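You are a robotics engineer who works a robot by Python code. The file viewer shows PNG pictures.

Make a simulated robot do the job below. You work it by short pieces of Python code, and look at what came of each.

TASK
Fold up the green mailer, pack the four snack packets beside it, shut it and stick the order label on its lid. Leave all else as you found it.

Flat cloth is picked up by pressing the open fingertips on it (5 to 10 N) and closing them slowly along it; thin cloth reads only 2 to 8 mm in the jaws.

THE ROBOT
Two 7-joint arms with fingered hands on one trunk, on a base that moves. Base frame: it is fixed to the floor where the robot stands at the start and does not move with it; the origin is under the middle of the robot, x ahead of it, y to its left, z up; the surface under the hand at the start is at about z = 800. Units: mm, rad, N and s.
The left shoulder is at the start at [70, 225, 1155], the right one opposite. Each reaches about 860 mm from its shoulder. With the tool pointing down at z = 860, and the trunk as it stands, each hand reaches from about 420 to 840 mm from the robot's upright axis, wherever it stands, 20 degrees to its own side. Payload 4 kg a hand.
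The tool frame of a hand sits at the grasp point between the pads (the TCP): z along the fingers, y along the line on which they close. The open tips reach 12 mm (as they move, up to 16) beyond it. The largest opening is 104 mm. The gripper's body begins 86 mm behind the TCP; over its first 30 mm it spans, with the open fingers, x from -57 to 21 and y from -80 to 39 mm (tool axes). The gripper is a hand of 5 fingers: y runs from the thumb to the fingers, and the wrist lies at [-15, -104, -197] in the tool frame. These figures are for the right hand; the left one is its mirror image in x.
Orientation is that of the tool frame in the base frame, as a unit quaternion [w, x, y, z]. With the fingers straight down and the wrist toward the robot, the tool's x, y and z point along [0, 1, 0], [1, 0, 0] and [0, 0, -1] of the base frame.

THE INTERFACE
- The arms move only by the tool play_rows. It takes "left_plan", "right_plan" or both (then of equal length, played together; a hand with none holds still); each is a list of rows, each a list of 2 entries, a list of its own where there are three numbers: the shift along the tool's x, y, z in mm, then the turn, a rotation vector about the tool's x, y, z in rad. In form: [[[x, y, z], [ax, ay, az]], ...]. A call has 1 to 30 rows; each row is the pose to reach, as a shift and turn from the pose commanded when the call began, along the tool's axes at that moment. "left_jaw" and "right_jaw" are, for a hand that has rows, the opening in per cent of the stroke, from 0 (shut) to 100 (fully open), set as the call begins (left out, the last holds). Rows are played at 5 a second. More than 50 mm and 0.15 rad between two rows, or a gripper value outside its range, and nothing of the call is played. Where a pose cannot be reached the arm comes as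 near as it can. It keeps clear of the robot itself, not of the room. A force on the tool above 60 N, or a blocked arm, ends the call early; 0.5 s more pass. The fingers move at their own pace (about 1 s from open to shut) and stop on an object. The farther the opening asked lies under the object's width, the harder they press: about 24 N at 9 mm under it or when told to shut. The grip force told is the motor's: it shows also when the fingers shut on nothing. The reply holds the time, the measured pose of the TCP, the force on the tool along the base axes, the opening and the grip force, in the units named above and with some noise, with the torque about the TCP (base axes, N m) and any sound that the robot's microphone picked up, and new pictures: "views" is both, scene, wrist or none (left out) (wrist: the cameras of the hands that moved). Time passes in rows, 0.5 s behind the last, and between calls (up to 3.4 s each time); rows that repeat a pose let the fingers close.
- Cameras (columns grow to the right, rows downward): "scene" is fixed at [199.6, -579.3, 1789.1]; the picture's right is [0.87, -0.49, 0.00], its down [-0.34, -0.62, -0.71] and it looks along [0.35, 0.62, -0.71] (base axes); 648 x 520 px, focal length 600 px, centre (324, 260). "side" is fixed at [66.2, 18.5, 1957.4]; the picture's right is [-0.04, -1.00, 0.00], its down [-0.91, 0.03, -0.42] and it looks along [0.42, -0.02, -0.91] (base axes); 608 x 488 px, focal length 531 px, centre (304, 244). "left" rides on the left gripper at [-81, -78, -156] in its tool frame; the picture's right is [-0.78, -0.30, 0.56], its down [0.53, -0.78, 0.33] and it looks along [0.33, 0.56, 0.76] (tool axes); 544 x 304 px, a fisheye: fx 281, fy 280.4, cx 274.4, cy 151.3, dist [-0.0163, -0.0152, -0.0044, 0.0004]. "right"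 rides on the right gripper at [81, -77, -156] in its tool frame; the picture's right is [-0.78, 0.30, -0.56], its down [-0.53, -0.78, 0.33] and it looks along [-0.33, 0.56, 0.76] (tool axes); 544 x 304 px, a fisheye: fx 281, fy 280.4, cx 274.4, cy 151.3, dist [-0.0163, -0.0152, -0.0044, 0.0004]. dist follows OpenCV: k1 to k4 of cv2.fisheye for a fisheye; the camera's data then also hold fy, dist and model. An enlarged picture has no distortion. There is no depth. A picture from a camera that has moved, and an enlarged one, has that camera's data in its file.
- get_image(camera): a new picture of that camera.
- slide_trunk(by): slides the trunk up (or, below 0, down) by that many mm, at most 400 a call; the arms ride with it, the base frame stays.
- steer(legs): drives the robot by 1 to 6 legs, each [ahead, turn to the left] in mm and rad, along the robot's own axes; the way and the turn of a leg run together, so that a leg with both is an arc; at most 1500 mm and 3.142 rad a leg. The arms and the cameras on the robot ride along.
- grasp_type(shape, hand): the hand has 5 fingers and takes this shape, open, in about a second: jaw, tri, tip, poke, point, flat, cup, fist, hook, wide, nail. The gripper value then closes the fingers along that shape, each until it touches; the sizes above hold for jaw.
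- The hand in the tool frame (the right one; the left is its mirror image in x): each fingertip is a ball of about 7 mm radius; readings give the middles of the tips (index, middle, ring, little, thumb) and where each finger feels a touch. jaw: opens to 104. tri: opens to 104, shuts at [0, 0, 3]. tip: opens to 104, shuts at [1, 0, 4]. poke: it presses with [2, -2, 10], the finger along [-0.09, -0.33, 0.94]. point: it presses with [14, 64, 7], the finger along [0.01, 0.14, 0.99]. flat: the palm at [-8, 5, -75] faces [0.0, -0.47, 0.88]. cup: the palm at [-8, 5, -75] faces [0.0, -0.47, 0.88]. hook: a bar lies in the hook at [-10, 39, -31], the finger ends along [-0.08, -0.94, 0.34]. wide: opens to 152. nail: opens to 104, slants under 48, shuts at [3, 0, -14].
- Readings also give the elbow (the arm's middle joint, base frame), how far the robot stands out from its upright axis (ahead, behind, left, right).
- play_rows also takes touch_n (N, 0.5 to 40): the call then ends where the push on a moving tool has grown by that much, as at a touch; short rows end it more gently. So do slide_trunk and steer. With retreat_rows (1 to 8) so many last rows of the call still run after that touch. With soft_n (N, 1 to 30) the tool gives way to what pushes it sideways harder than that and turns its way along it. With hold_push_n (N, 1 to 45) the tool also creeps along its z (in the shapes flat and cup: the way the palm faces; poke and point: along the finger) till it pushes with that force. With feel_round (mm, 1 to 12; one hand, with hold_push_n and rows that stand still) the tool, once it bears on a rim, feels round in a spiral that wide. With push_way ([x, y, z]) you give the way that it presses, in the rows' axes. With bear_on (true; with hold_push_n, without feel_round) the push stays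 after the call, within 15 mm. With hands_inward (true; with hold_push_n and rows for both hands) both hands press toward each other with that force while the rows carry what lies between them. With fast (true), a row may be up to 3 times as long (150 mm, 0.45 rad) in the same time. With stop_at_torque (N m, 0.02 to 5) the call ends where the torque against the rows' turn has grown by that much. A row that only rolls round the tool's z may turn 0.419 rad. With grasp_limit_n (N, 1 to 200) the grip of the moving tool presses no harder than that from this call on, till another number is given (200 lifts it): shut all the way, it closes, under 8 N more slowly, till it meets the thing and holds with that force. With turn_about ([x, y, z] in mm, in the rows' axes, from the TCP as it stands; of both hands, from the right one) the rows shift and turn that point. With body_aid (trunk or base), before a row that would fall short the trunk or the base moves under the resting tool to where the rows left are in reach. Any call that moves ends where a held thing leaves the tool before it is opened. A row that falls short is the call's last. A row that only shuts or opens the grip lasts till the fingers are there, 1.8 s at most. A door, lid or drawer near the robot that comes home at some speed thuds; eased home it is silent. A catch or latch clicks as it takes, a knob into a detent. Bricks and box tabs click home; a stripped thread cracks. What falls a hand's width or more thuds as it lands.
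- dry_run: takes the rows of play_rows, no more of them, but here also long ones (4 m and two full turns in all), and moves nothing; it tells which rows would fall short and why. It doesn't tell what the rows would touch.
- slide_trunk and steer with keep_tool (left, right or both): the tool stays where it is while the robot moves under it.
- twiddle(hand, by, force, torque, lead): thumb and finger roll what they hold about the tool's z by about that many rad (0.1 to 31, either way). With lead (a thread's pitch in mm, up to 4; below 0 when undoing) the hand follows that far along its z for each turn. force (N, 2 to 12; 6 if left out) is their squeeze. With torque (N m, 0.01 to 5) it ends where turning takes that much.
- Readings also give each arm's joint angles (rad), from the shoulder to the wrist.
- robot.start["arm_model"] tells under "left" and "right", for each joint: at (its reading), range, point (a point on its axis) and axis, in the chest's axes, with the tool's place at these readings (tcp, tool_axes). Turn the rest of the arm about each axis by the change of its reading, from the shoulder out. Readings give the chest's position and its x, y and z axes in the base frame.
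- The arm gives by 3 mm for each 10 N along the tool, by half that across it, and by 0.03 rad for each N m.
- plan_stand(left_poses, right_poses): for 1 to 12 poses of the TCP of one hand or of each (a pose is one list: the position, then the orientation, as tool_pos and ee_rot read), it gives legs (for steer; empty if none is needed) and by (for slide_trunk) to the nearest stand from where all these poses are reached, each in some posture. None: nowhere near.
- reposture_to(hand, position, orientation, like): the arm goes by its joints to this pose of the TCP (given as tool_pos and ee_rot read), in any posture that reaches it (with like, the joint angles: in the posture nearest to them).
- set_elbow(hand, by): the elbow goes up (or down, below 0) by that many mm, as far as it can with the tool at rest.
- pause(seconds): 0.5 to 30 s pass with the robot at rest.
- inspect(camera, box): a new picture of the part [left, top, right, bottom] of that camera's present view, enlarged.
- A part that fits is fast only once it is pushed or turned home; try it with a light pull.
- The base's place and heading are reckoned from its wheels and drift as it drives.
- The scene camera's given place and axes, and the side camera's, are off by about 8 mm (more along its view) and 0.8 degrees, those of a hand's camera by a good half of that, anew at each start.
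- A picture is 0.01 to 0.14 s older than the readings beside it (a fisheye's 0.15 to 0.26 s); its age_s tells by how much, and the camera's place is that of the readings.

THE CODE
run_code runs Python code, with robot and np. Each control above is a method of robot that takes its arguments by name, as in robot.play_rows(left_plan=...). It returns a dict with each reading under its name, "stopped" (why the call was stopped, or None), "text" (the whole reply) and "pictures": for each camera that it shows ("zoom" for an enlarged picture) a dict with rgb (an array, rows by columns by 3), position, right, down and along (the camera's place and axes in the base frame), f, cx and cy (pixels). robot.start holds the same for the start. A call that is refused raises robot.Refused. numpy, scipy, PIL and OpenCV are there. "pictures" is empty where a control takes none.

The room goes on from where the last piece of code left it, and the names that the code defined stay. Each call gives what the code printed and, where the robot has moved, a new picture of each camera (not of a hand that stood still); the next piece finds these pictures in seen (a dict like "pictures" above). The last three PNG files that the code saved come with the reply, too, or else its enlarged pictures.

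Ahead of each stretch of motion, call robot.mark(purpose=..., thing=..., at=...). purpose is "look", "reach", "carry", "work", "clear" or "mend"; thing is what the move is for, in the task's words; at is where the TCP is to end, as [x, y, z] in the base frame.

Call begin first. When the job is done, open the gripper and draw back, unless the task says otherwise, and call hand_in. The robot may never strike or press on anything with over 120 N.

Request:
begin()

```text
The code runs in /workdir/runs/start0.
clock: 0.0
left_tool_pos: [575.0, 95.2, 1057.5]
left_ee_rot: [0.001, 0.707, 0.707, 0.001]
left_contact_force: [-0.1, -0.1, 0.4]
left_moment: [0.02, 0.0, 0.02]
left_width: 103.7
left_gripper_force: 0.0
left_shape: jaw
left_fingertips: [[-6.0, 57.6, 2.7], [11.2, 59.0, 3.7], [28.4, 60.4, -0.4], [42.9, 56.9, -19.4], [0.3, -58.5, 1.7]]
left_joint angles: [1.246, 0.391, -0.819, 1.803, 0.726, -1.904, 0.908]
left_elbow: [369.1, 338.1, 1070.4]
right_tool_pos: [487.1, -332.7, 1084.6]
right_ee_rot: [-0.001, 0.706, 0.708, 0.001]
right_contact_force: [-0.3, -0.3, 0.6]
right_moment: [0.01, 0.01, -0.02]
right_width: 103.5
right_gripper_force: 0.0
right_shape: jaw
right_fingertips: [[5.7, 58.2, 2.9], [-10.6, 59.6, 4.6], [-27.2, 58.9, -0.6], [-42.6, 56.2, -19.2], [-0.2, -58.4, 1.6]]
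right_joint angles: [-0.175, 2.1, 0.314, 2.08, 1.635, -0.906, 0.785]
right_elbow: [117.5, -508.6, 1321.2]
trunk travel left (down, up): [-650.0, 290.0]
robot x, y, heading: [-0.4, 3.7, -0.001]
stands out: [652.0, 270.0, 412.0, 588.0]
chest position: [-0.2, 0.0, 1154.6]
chest axes: [[1.0, 0.0, -0.0002], [0.0, 1.0, 0.0001], [0.0002, -0.0001, 1.0]]
at 0 s; pictures: scene, right, left, side
```

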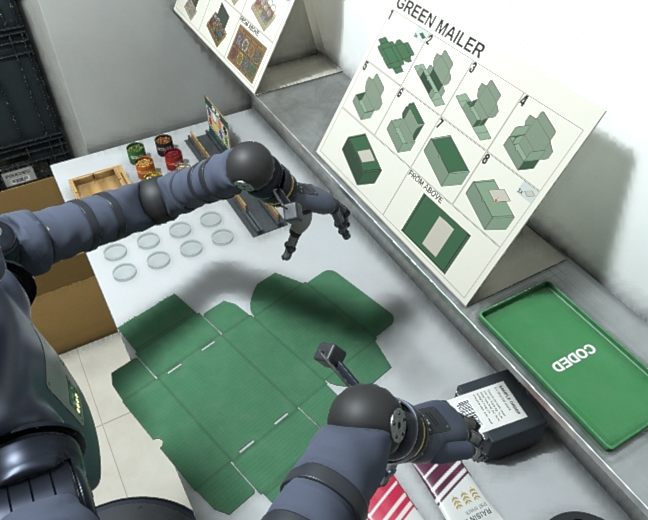

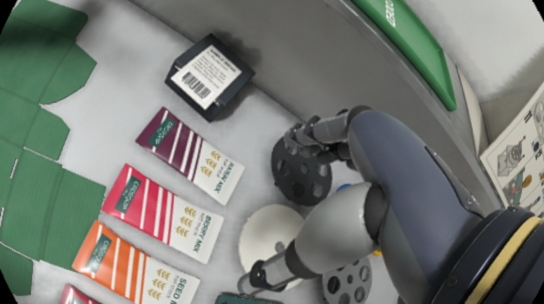

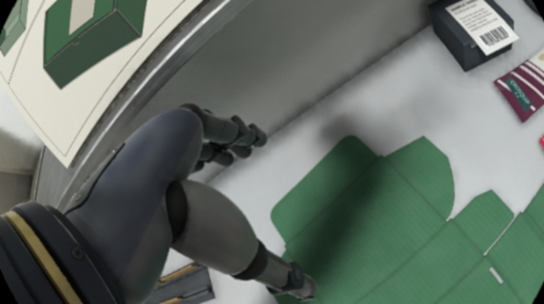

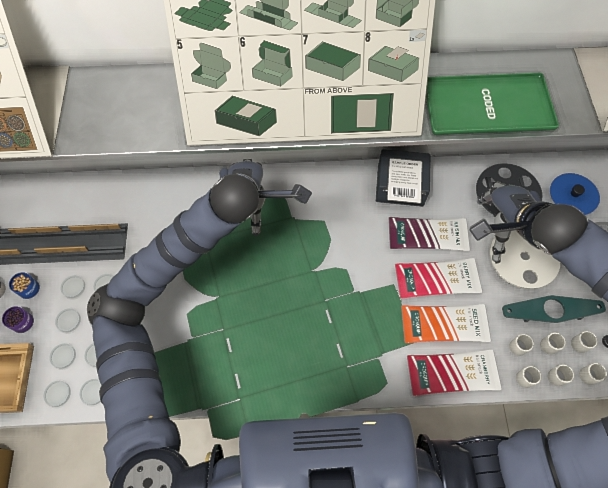

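```python
print(robot.start.keys())
print(robot.start['arm_model'])
for k,v in robot.start['pictures'].items():
    print(k,{a:b for a,b in v.items() if a!='rgb'})
r=robot.inspect(camera='scene',box=[310,0,610,310])
r=robot.inspect(camera='side',box=[160,0,440,150])
```

```text
dict_keys(['stopped', 'text', 'clock', 'left_tool_pos', 'left_ee_rot', 'left_contact_force', 'left_moment', 'left_width', 'left_gripper_force', 'left_shape', 'left_fingertips', 'left_joint angles', 'left_elbow', 'right_tool_pos', 'right_ee_rot', 'right_contact_force', 'right_moment', 'right_width', 'right_gripper_force', 'right_shape', 'right_fingertips', 'right_joint angles', 'right_elbow', 'trunk travel left (down, up)', 'robot x, y, heading', 'stands out', 'chest position', 'chest axes', 'pictures', 'arm_model'])
{'left': {'at': [1.24617, 0.3913, -0.81786, 1.80258, 0.72623, -1.90468, 0.90687], 'range': [[-1.15192, 2.96706], [-0.40143, 2.56563], [-2.56563, 2.56563], [0.03491, 2.51327], [-2.86234, 2.86234], [-2.00713, 2.00713], [-3.00197, 3.00197]], 'point': [[69.8, 155.1, 0.1], [69.8, 225.1, 0.1], [156.5, 262.9, -29.1], [368.6, 337.5, -86.0], [414.4, 268.0, -28.5], [470.8, 111.2, 100.6], [503.9, 111.2, 56.7]], 'axis': [[0.0, -1.0, 0.0001], [0.3188, 0.0001, 0.9478], [-0.8762, -0.3814, 0.2948], [0.0146, -0.6322, -0.7747], [-0.2677, 0.744, -0.6122], [-0.6289, -0.6163, -0.474], [-0.6019, 0.0001, 0.7985]], 'slides': [False, False, False, False, False, False, False], 'tcp': [575.3, 96.1, -96.6], 'tool_axes': [[-0.0001, 1.0, -0.0002], [1.0, 0.0001, 0.0002], [0.0002, -0.0002, -1.0]]}, 'right': {'at': [-0.17436, 2.09981, 0.31398, 2.08026, 1.6352, -0.90635, 0.7847], 'range': [[-1.15192, 2.96706], [-0.40143, 2.56563], [-2.56563, 2.56563], [0.03491, 2.51327], [-2.86234, 2.86234], [-2.00713, 2.00713], [-3.00197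, 3.00197]], 'point': [[69.8, -154.9, 0.1], [69.8, -224.9, 0.1], [78.5, -310.3, 49.3], [118.3, -506.6, 166.1], [210.3, -464.9, 160.1], [382.2, -347.5, 127.0], [415.3, -347.5, 83.1]], 'axis': [[0.0, -1.0, 0.0001], [-0.9849, 0.0, 0.1734], [0.0875, -0.8632, 0.4971], [-0.1618, 0.4801, 0.8622], [0.8154, 0.5571, -0.1572], [0.565, -0.7071, 0.4251], [0.6017, 0.0006, -0.7987]], 'slides': [False, False, False, False, False, False, False], 'tcp': [486.6, -332.4, -70.3], 'tool_axes': [[-0.0009, 1.0, 0.0001], [1.0, 0.0009, -0.0001], [-0.0001, 0.0001, -1.0]]}}
scene {'position': array([ 199.6, -579.3, 1789.1]), 'right': array([ 0.8726, -0.4884,  0.    ]), 'down': array([-0.3446, -0.6156, -0.7088]), 'along': array([ 0.3462,  0.6185, -0.7054]), 'f': 599.8, 'cx': 324.0, 'cy': 260.0, 'age_s': 0.022}
right {'position': array([ 408. , -250.9, 1240.3]), 'right': array([ 0.2956, -0.7762,  0.5569]), 'down': array([-0.7755, -0.5354, -0.3346]), 'along': array([ 0.5578, -0.333 , -0.7602]), 'f': 281.0, 'cx': 274.4, 'cy': 151.3, 'fy': 280.4, 'dist': array([-0.0163, -0.0152, -0.0044,  0.0004]), 'model': 'fisheye', 'age_s': 0.185}
left {'position': array([ 496.7,   15.1, 1213.6]), 'right': array([-0.2953, -0.7768, -0.5562]), 'down': array([-0.7776,  0.5337, -0.3324]), 'along': array([ 0.5551,  0.3344, -0.7616]), 'f': 281.0, 'cx': 274.4, 'cy': 151.3, 'fy': 280.4, 'dist': array([-0.0163, -0.0152, -0.0044,  0.0004]), 'model': 'fisheye', 'age_s': 0.183}
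side {'position': array([  66.2,   18.5, 1957.4]), 'right': array([-0.0379, -0.9993,  0.    ]), 'down': array([-0.9078,  0.0344, -0.418 ]), 'along': array([ 0.4177, -0.0159, -0.9084]), 'f': 531.4, 'cx': 304.0, 'cy': 244.0, 'age_s': 0.026}
at 0 s; pictures: 002_zoom.png, 003_zoom.png
```

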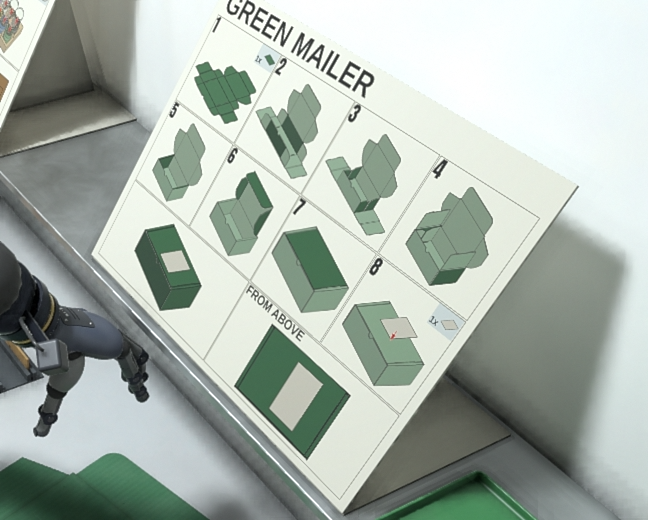

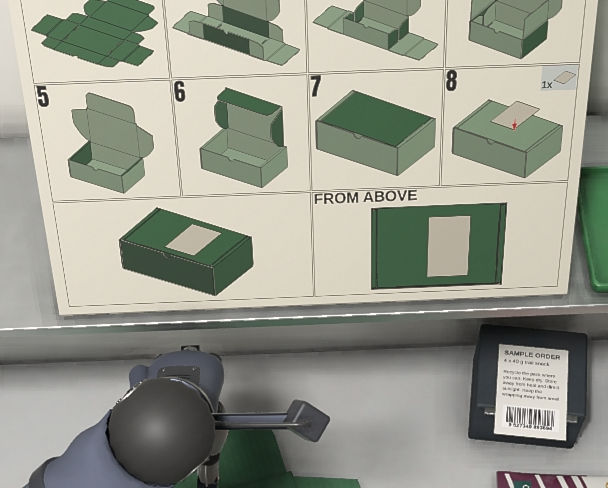

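```python
from PIL import Image
import cv2
def zoom(cam,box):
    return robot.inspect(camera=cam,box=box)['pictures']['zoom']
a=zoom('scene',[360,15,470,115])
b=zoom('scene',[445,70,570,185])
c=zoom('scene',[335,65,445,195])
```

```text
at 0 s; pictures: 004_zoom.png, 005_zoom.png, 006_zoom.png
```

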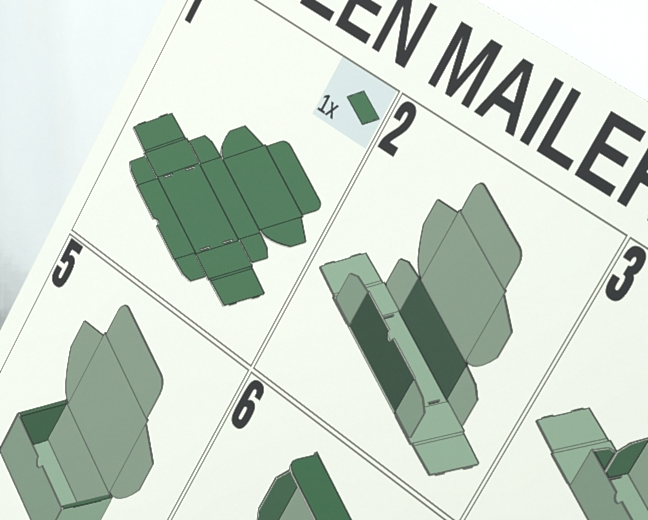

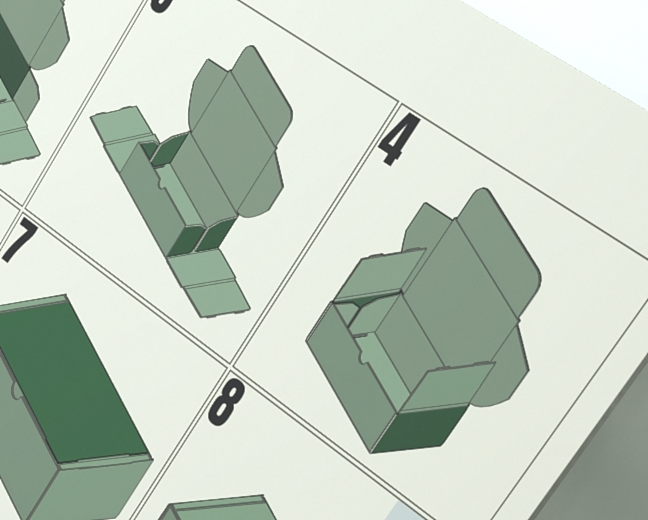

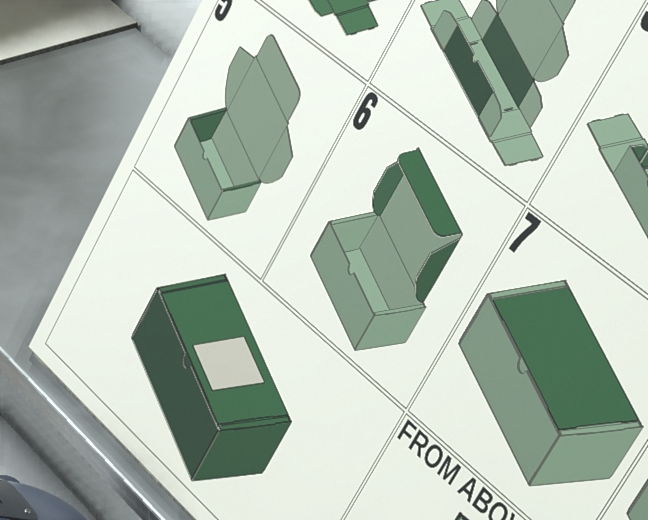

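```python
a=zoom('side',[165,0,305,100])
b=zoom('side',[295,0,435,100])
c=zoom('side',[300,80,430,145])
```

```text
at 0 s; pictures: 007_zoom.png, 008_zoom.png, 009_zoom.png
```

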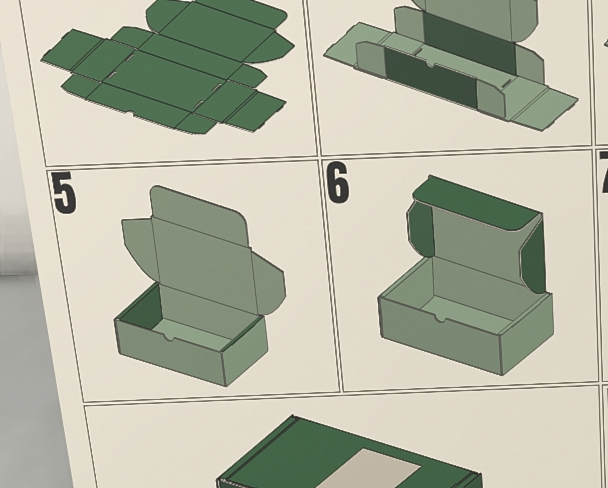

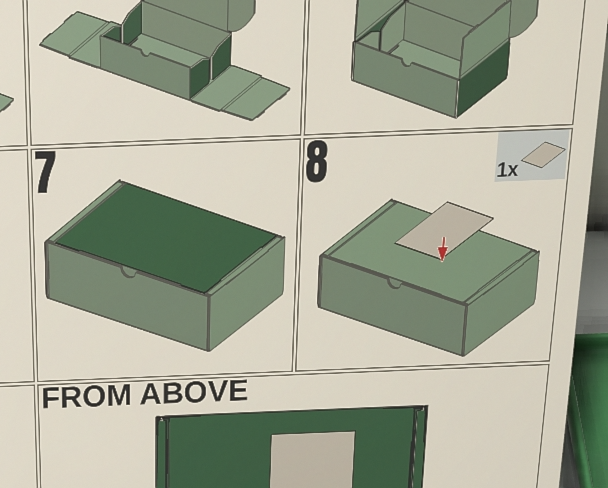

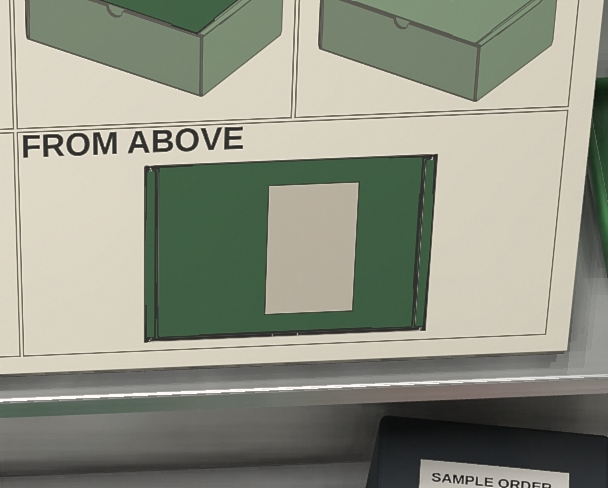

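```python
a=zoom('side',[140,180,420,445])
b=zoom('scene',[95,255,405,520])
c=zoom('side',[360,135,520,405])
```

```text
at 0 s; pictures: 010_zoom.png, 011_zoom.png, 012_zoom.png
```

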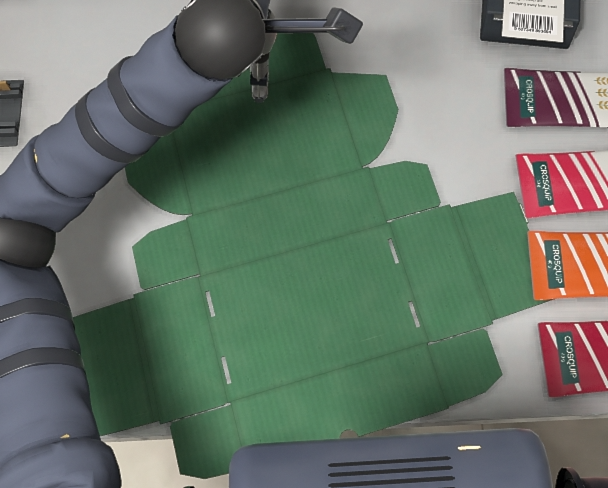

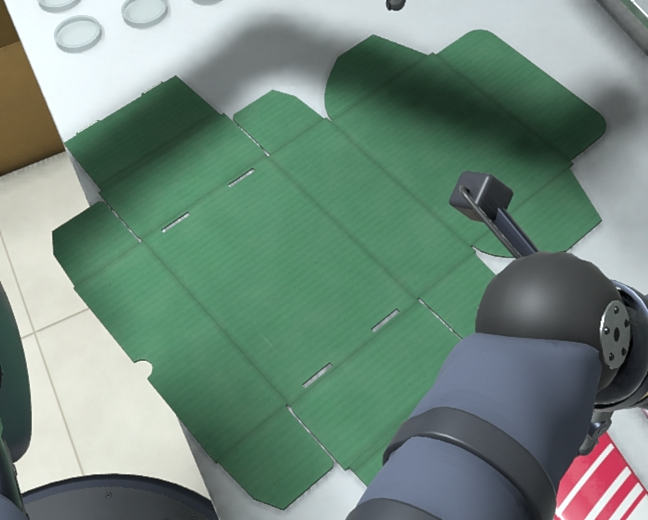

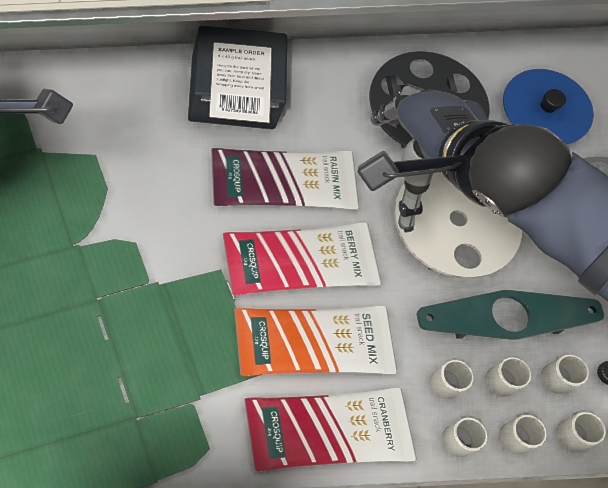

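```python
z1=zoom('side',[320,255,450,360])
z2=zoom('side',[200,290,400,445])
z3=zoom('scene',[430,350,560,480])
for z in (z1,z2,z3): print({a:b for a,b in z.items() if a!='rgb'}, z['rgb'].shape)
```

```text
{'position': array([  66.2,   18.5, 1957.4]), 'right': array([-0.0379, -0.9993,  0.    ]), 'down': array([-0.9078,  0.0344, -0.418 ]), 'along': array([ 0.4177, -0.0159, -0.9084]), 'f': 2470.0, 'cx': -72.5, 'cy': -51.1, 'age_s': 0.026} (488, 608, 3)
{'position': array([  66.2,   18.5, 1957.4]), 'right': array([-0.0379, -0.9993,  0.    ]), 'down': array([-0.9078,  0.0344, -0.418 ]), 'along': array([ 0.4177, -0.0159, -0.9084]), 'f': 1615.6, 'cx': 316.2, 'cy': -131.4, 'age_s': 0.026} (488, 608, 3)
{'position': array([ 199.6, -579.3, 1789.1]), 'right': array([ 0.8726, -0.4884,  0.    ]), 'down': array([-0.3446, -0.6156, -0.7088]), 'along': array([ 0.3462,  0.6185, -0.7054]), 'f': 2399.3, 'cx': -360.0, 'cy': -360.0, 'age_s': 0.022} (520, 648, 3)
at 0 s; pictures: 013_zoom.png, 014_zoom.png, 015_zoom.png
```

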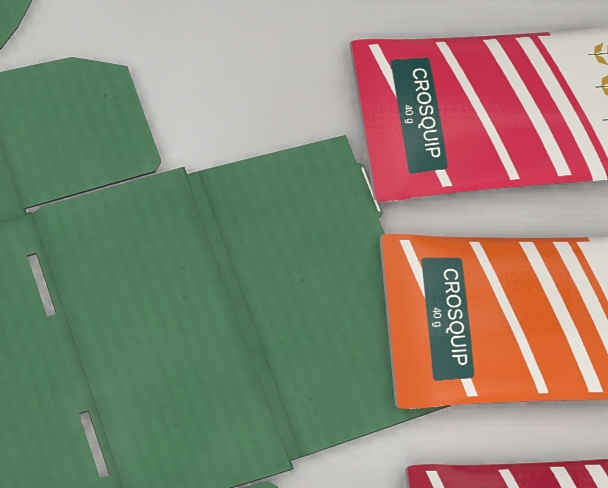

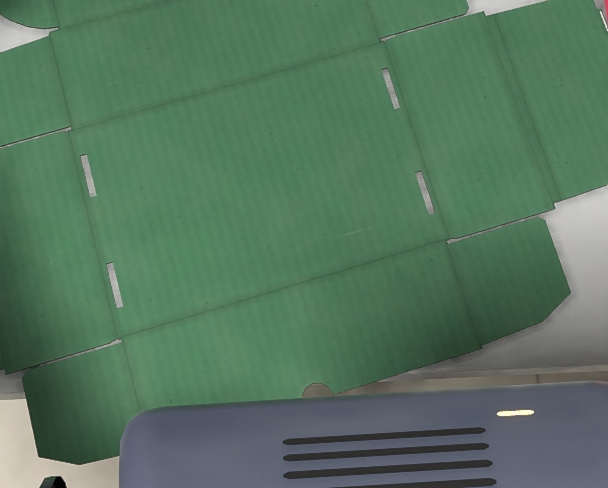

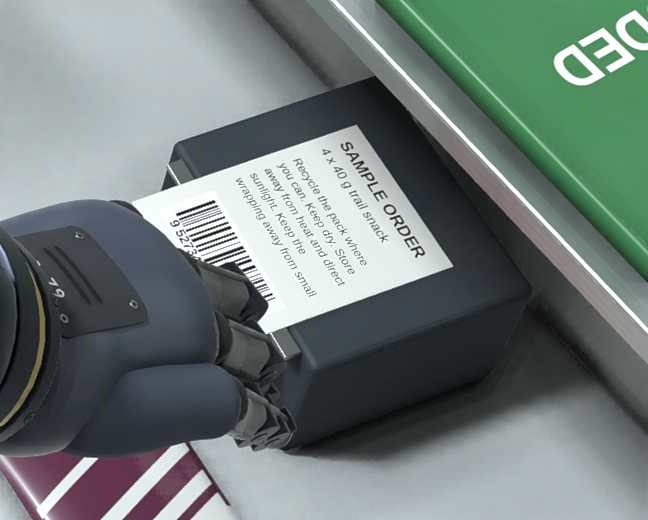

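```python
import numpy as np, cv2
from PIL import Image, ImageDraw
from scipy.spatial.transform import Rotation as Rot
np.set_printoptions(precision=1,suppress=True,linewidth=160)
def proj(c,P):
    P=np.asarray(P,float); d=P-c['position']
    x=d@c['right'];y=d@c['down'];z=d@c['along']
    if c.get('model')=='fisheye':
        r=np.hypot(x,y); th=np.arctan2(r,z); k=c['dist']
        thd=th*(1+k[0]*th**2+k[1]*th**4+k[2]*th**6+k[3]*th**8)
        s=thd/np.maximum(r,1e-9)
        return np.stack([c['cx']+c['f']*x*s,c['cy']+c['fy']*y*s],-1)
    return np.stack([c['cx']+c['f']*x/z,c['cy']+c['f']*y/z],-1)
def ray(c,uv):
    u,v=uv
    if c.get('model')=='fisheye':
        a=(u-c['cx'])/c['f'];b=(v-c['cy'])/c['fy'];thd=np.hypot(a,b);th=thd;k=c['dist']
        for _ in range(20): th=thd/(1+k[0]*th**2+k[1]*th**4+k[2]*th**6+k[3]*th**8)
        s=np.sin(th)/max(thd,1e-9)
        d=c['right']*a*s+c['down']*b*s+c['along']*np.cos(th)
    else:
        d=c['right']*(u-c['cx'])/c['f']+c['down']*(v-c['cy'])/c['f']+c['along']
    return d/np.linalg.norm(d)
def onz(c,uv,z):
    d=ray(c,uv);return c['position']+d*(z-c['position'][2])/d[2]
def tri(*obs):
    A=np.zeros((3,3));b=np.zeros(3)
    for c,uv in obs:
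        d=ray(c,uv);M=np.eye(3)-np.outer(d,d);A+=M;b+=M@c['position']
    P=np.linalg.solve(A,b)
    err=[np.linalg.norm(np.cross(P-c['position'],ray(c,uv))) for c,uv in obs]
    return P,np.array(err)
def rect(cams,z,x0,x1,y0,y1,s=1.5,grid=50,name=None):
    # top view: up = +x, left = +y
    H=int((x1-x0)*s);W=int((y1-y0)*s)
    xs=x1-(np.arange(H)+.5)/s; ys=y1-(np.arange(W)+.5)/s
    X,Y=np.meshgrid(xs,ys,indexing='ij');P=np.stack([X,Y,np.full_like(X,z)],-1)
    out=np.zeros((H,W,3),np.uint8)
    if isinstance(cams,dict):cams=[cams]
    for c in cams:
        uv=proj(c,P).astype(np.float32)-0.5
        im=cv2.remap(c['rgb'],uv[...,0],uv[...,1],cv2.INTER_CUBIC)
        m=(uv[...,0]>=0)&(uv[...,0]<=c['rgb'].shape[1]-1)&(uv[...,1]>=0)&(uv[...,1]<=c['rgb'].shape[0]-1)
        out[m]=im[m]
    im=Image.fromarray(out);d=ImageDraw.Draw(im)
    if grid:
        for x in np.arange(np.ceil(x0/grid)*grid,x1,grid):
            d.text((2,(x1-x)*s-5),str(int(x)),fill=(255,0,0))
            for y in np.arange(np.ceil(y0/grid)*grid,y1,grid):
                u,v=(y1-y)*s,(x1-x)*s
                d.line([u-3,v,u+3,v],fill=(255,255,0));d.line([u,v-3,u,v+3],fill=(255,255,0))
        for y in np.arange(np.ceil(y0/grid)*grid,y1,grid): d.text(((y1-y)*s-8,2),str(int(y)),fill=(255,0,0))
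    if name: im.save(name)
    return im
def mosaic(cam,box,nx,ny):
    l,t,r,b=box;out=[]
    for i in range(nx):
        for j in range(ny):
            out.append(zoom(cam,[int(l+(r-l)*i/nx)-3,int(t+(b-t)*j/ny)-3,min(int(l+(r-l)*(i+1)/nx)+3,648 if cam=='scene' else 608),min(int(t+(b-t)*(j+1)/ny)+3,520 if cam=='scene' else 488)]))
    return out
ms=mosaic('side',[140,140,520,450],3,3)
mc=mosaic('scene',[100,255,560,517],3,2)
rect(ms,800,180,900,-480,400,1.3,name='a.png')
rect(mc,800,180,900,-480,400,1.3,name='b.png')
```

```text
at 0 s; pictures: a.png, b.png
```

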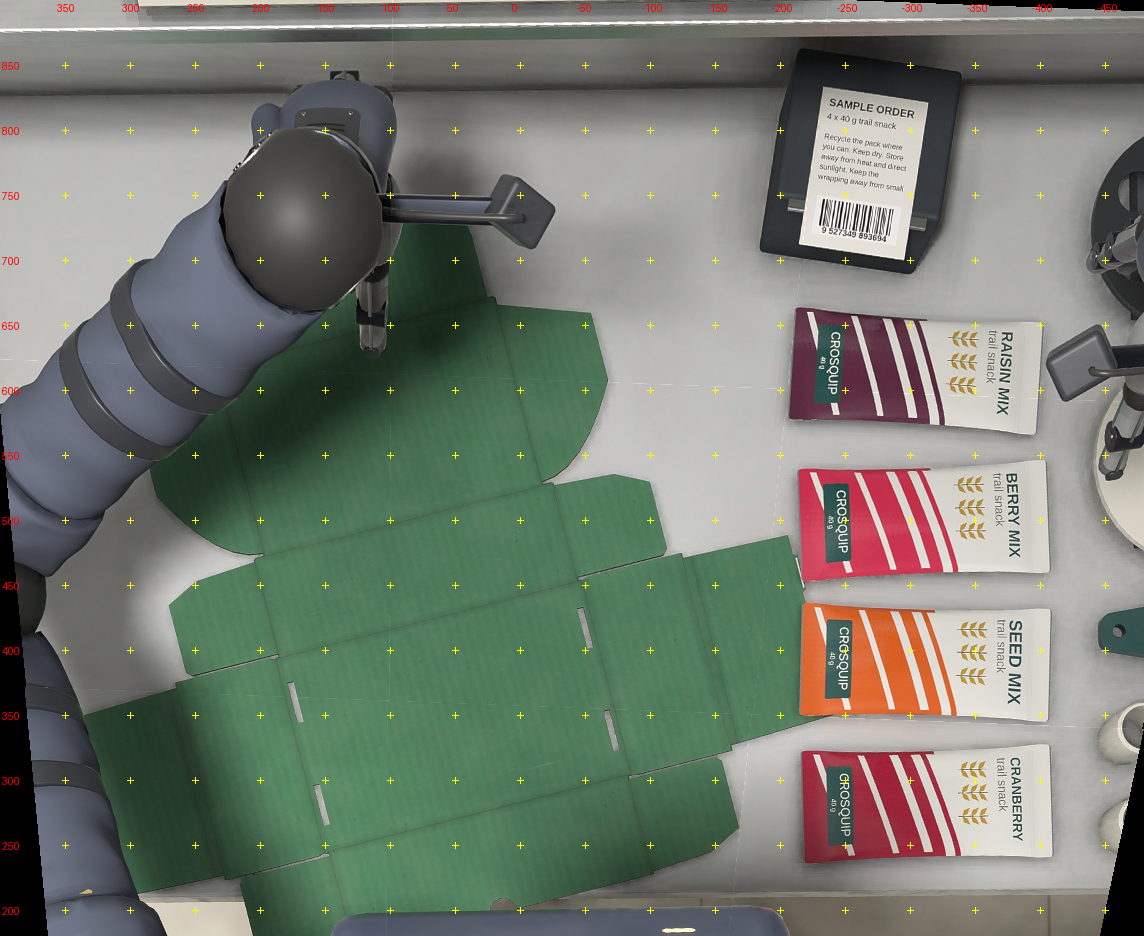

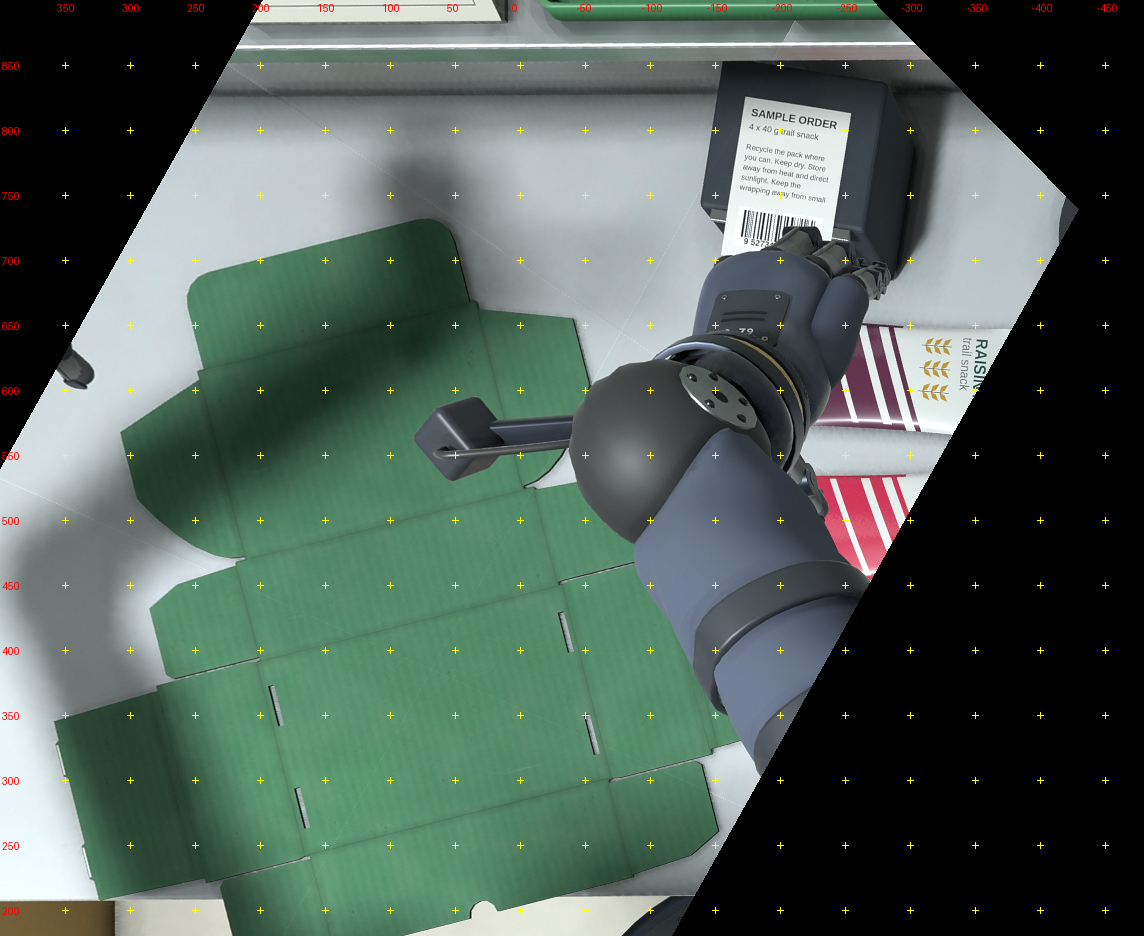

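```python
def rectB(cams,z,org,ang,u0,u1,v0,v1,s=2,grid=20,name=None):
    # box axes: a = toward back (angle ang from +x), b = left
    ea=np.array([np.cos(ang),np.sin(ang),0]);eb=np.array([-np.sin(ang),np.cos(ang),0])
    H=int((u1-u0)*s);W=int((v1-v0)*s)
    A,B=np.meshgrid(u1-(np.arange(H)+.5)/s,v1-(np.arange(W)+.5)/s,indexing='ij')
    P=np.array([org[0],org[1],z])+A[...,None]*ea+B[...,None]*eb
    out=np.zeros((H,W,3),np.uint8)
    if isinstance(cams,dict):cams=[cams]
    for c in cams:
        uv=proj(c,P).astype(np.float32)-0.5
        im=cv2.remap(c['rgb'],uv[...,0],uv[...,1],cv2.INTER_CUBIC)
        m=(uv[...,0]>=0)&(uv[...,0]<=c['rgb'].shape[1]-1)&(uv[...,1]>=0)&(uv[...,1]<=c['rgb'].shape[0]-1)
        out[m]=im[m]
    im=Image.fromarray(out);d=ImageDraw.Draw(im)
    if grid:
        for x in np.arange(np.ceil(u0/grid)*grid,u1,grid):
            d.text((2,(u1-x)*s-5),str(int(x)),fill=(255,0,0))
            for y in np.arange(np.ceil(v0/grid)*grid,v1,grid):
                u,v=(v1-y)*s,(u1-x)*s
                d.line([u-2,v,u+2,v],fill=(255,255,0));d.line([u,v-2,u,v+2],fill=(255,255,0))
        for y in np.arange(np.ceil(v0/grid)*grid,v1,grid): d.text(((v1-y)*s-8,2),str(int(y)),fill=(255,0,0))
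    if name: im.save(name)
    return im
rectB(ms,802,(348.5,50.5),np.radians(14.2),-180,400,-310,310,1.9,name='a.png')
rectB(mc,802,(346,64),np.radians(14.2),-180,400,-310,310,1.9,name='b.png')
```

```text
at 0 s; pictures: a.png, b.png
```

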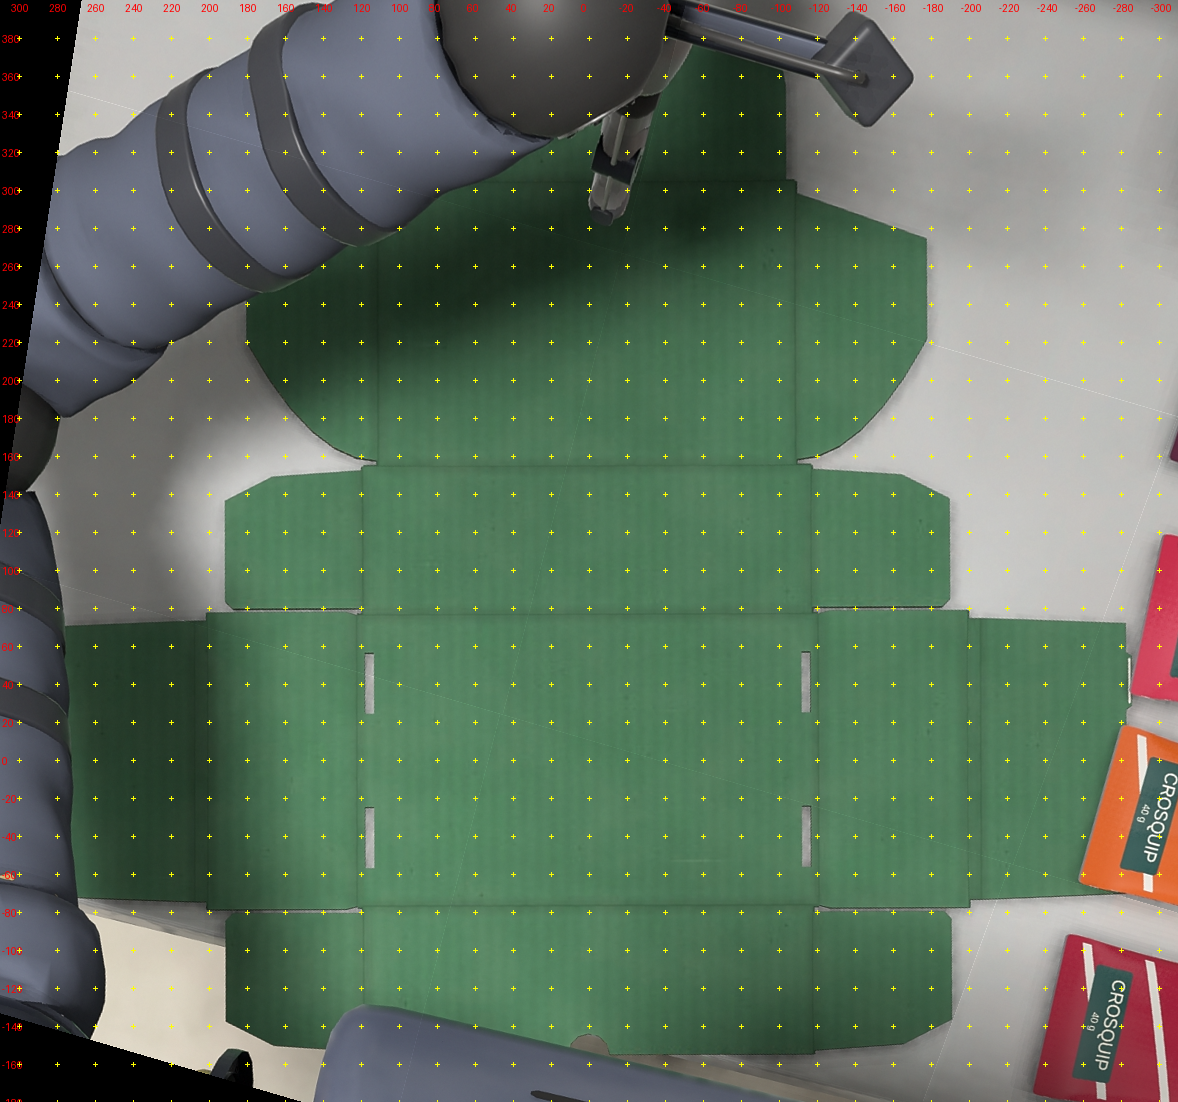

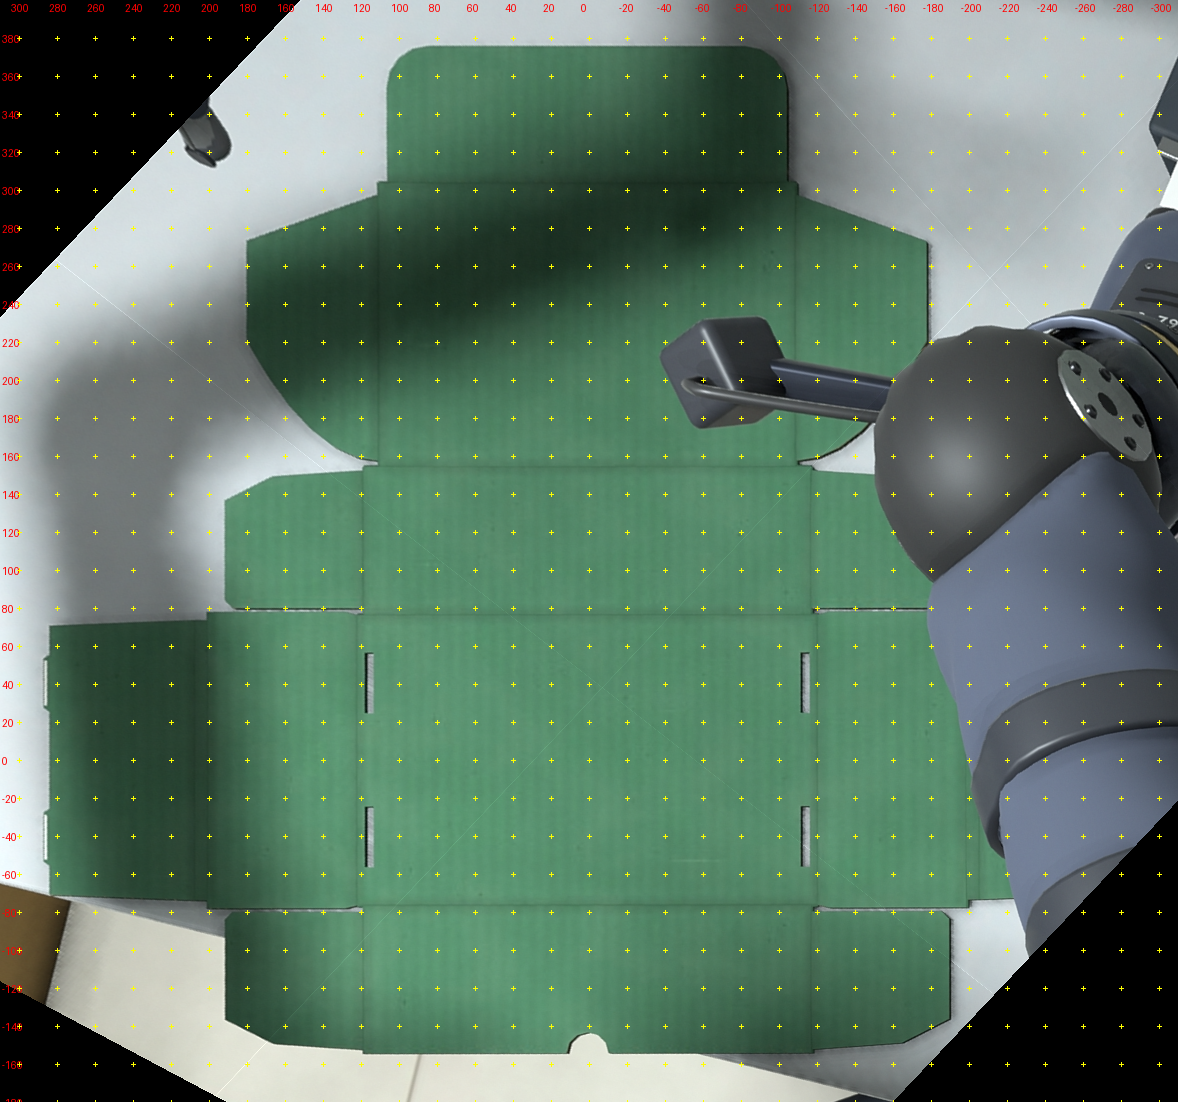

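```python
h1=zoom('scene',[255,165,365,270])
h2=zoom('side',[205,145,315,240])
h3=zoom('side',[462,175,572,270])
S=robot.start
def pose(r,h):
    q=r[h+'_ee_rot'];return np.array(r[h+'_tool_pos'],float),Rot.from_quat([q[1],q[2],q[3],q[0]]).as_matrix()
for h,zs in (('left',[h1,h2]),('right',[h3])):
    p,R=pose(S,h)
    T=np.array(S[h+'_fingertips'])@R.T+p
    for z in zs: print(h,proj(z,T).tolist())
```

```text
left [[534.371124597168, 359.5412276958491], [513.3416368988304, 332.5708919919996], [493.05374181455943, 295.90308792916017], [465.96002279816116, 237.62526643515142], [242.4439600691774, 457.0414521775701]]
left [[291.68375883795545, 160.44821607263208], [247.40533267622192, 160.16327248539733], [201.79074475688168, 152.8504961715284], [157.872713843655, 135.2052233101286], [274.88426244254595, 429.26155503063046]]
right [[101.45562473836299, 134.1738931142871], [143.4180751687676, 131.60109879349034], [193.25295791665485, 124.72581774350206], [254.28233992821868, 104.22466816555993], [178.6482879620446, 424.2134880940214]]
at 0 s; pictures: 031_zoom.png, 032_zoom.png, 033_zoom.png
```

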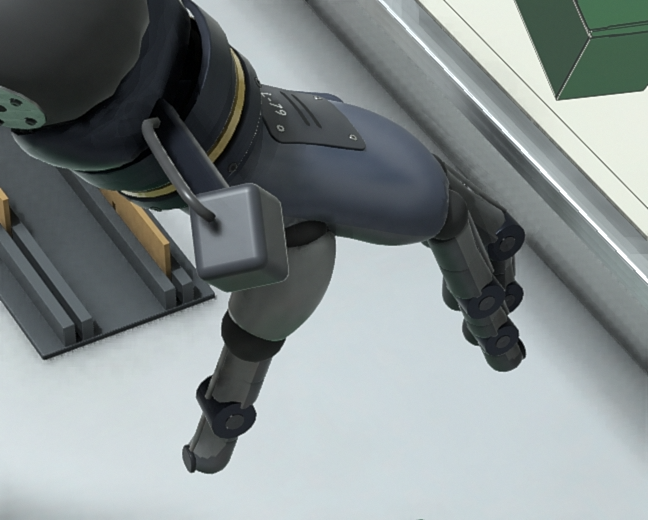

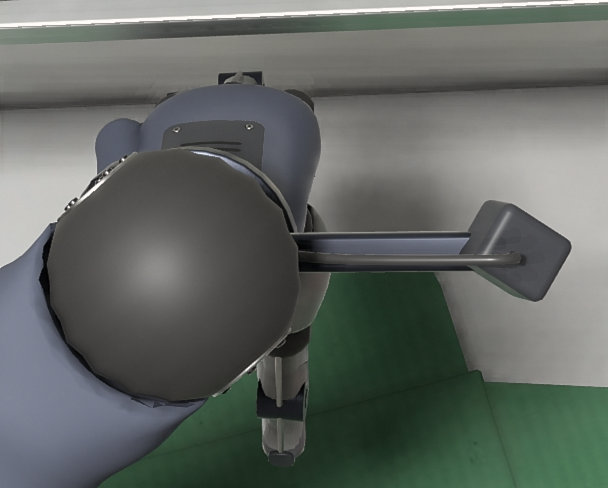

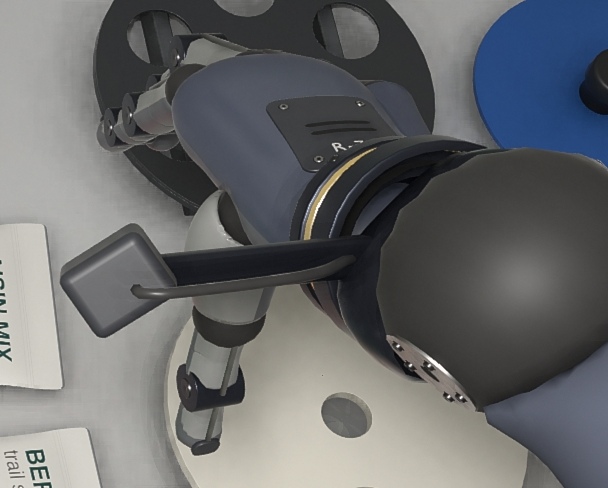

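```python
def zoomq(cam,box):
    return robot.inspect(camera=cam,box=[int(b) for b in box])['pictures']['zoom']
mr=[zoomq('right',b) for b in ([0,0,130,160],[0,140,130,304],[100,10,270,160],[90,130,260,304])]
ml=[zoomq('left',b) for b in ([250,120,410,304],[390,120,544,304],[400,0,544,130])]
rect(mr,802,180,900,-480,400,1.3,name='a.png')
rect(ml,802,180,900,-480,400,1.3,name='b.png')
```

```text
at 0 s; pictures: a.png, b.png
```

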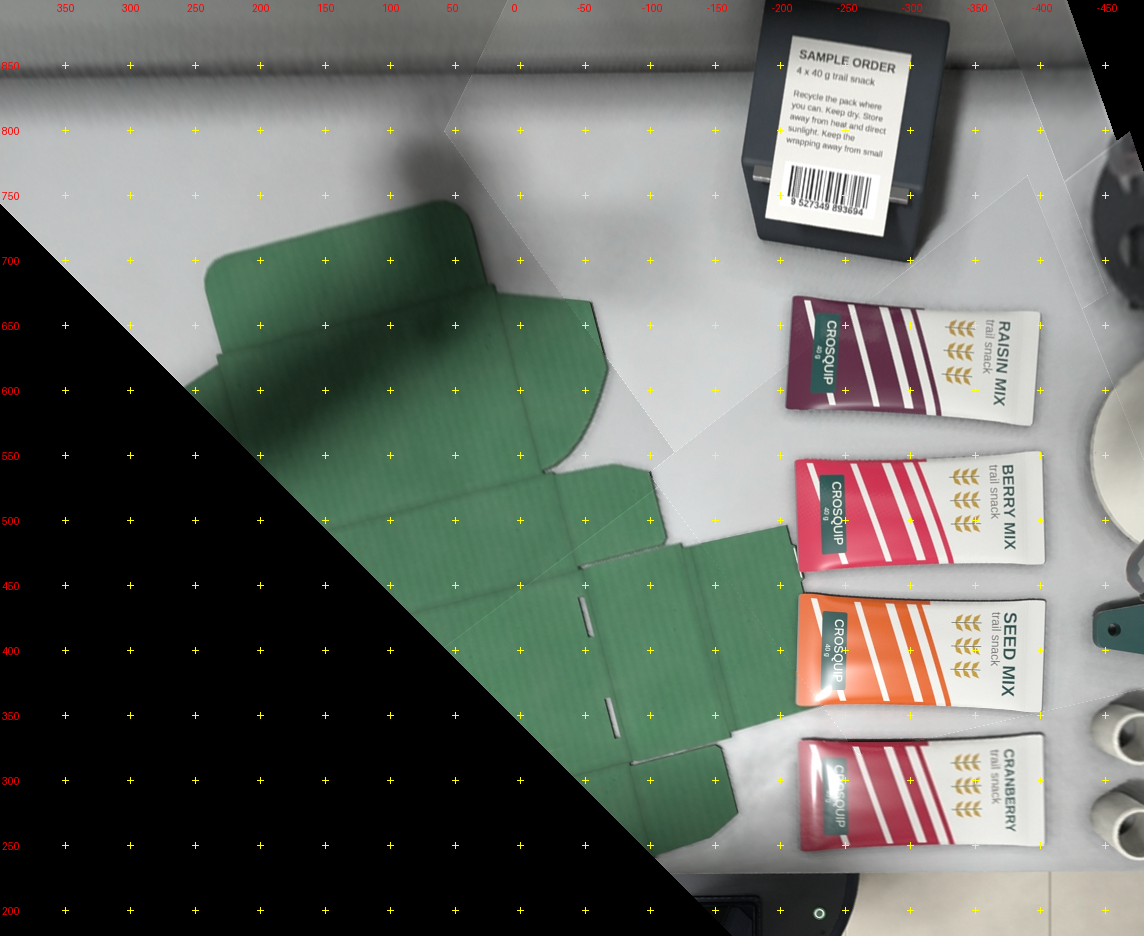

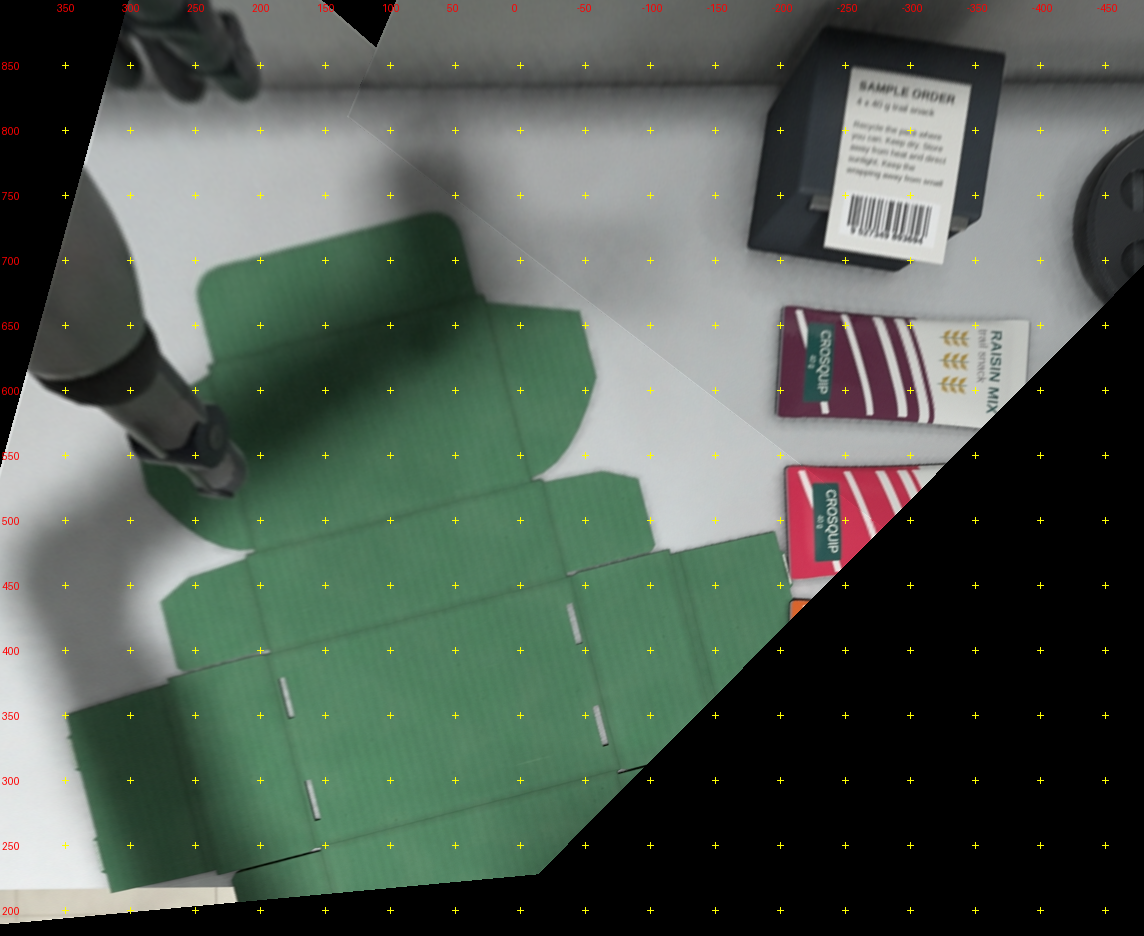

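```python
f1=zoomq('right',[225,100,365,304]);f2=zoomq('left',[185,100,325,304])
ims=[]
for h,z in (('right',f1),('left',f2)):
    p,R=pose(S,h)
    T=np.array(S[h+'_fingertips'])@R.T+p
    im=Image.fromarray(z['rgb']).resize((z['rgb'].shape[1]*2,z['rgb'].shape[0]*2),Image.BICUBIC);d=ImageDraw.Draw(im)
    for P in T:
        u,v=proj(z,P)*2;rr=2*7*z['f']/np.linalg.norm(P-z['position'])
        d.ellipse([u-rr,v-rr,u+rr,v+rr],outline=(255,0,0))
    print(h,proj(z,T)*2)
    im.save(h+'.png')
```

```text
right [[492.3 176.4]
 [559.  225.4]
 [646.4 269. ]
 [784.5 294.3]
 [280.2 916.6]]
left [[597.5 171.6]
 [523.5 222.4]
 [434.6 260.9]
 [299.5 286.4]
 [815.6 913.7]]
at 0 s; pictures: right.png, left.png
```

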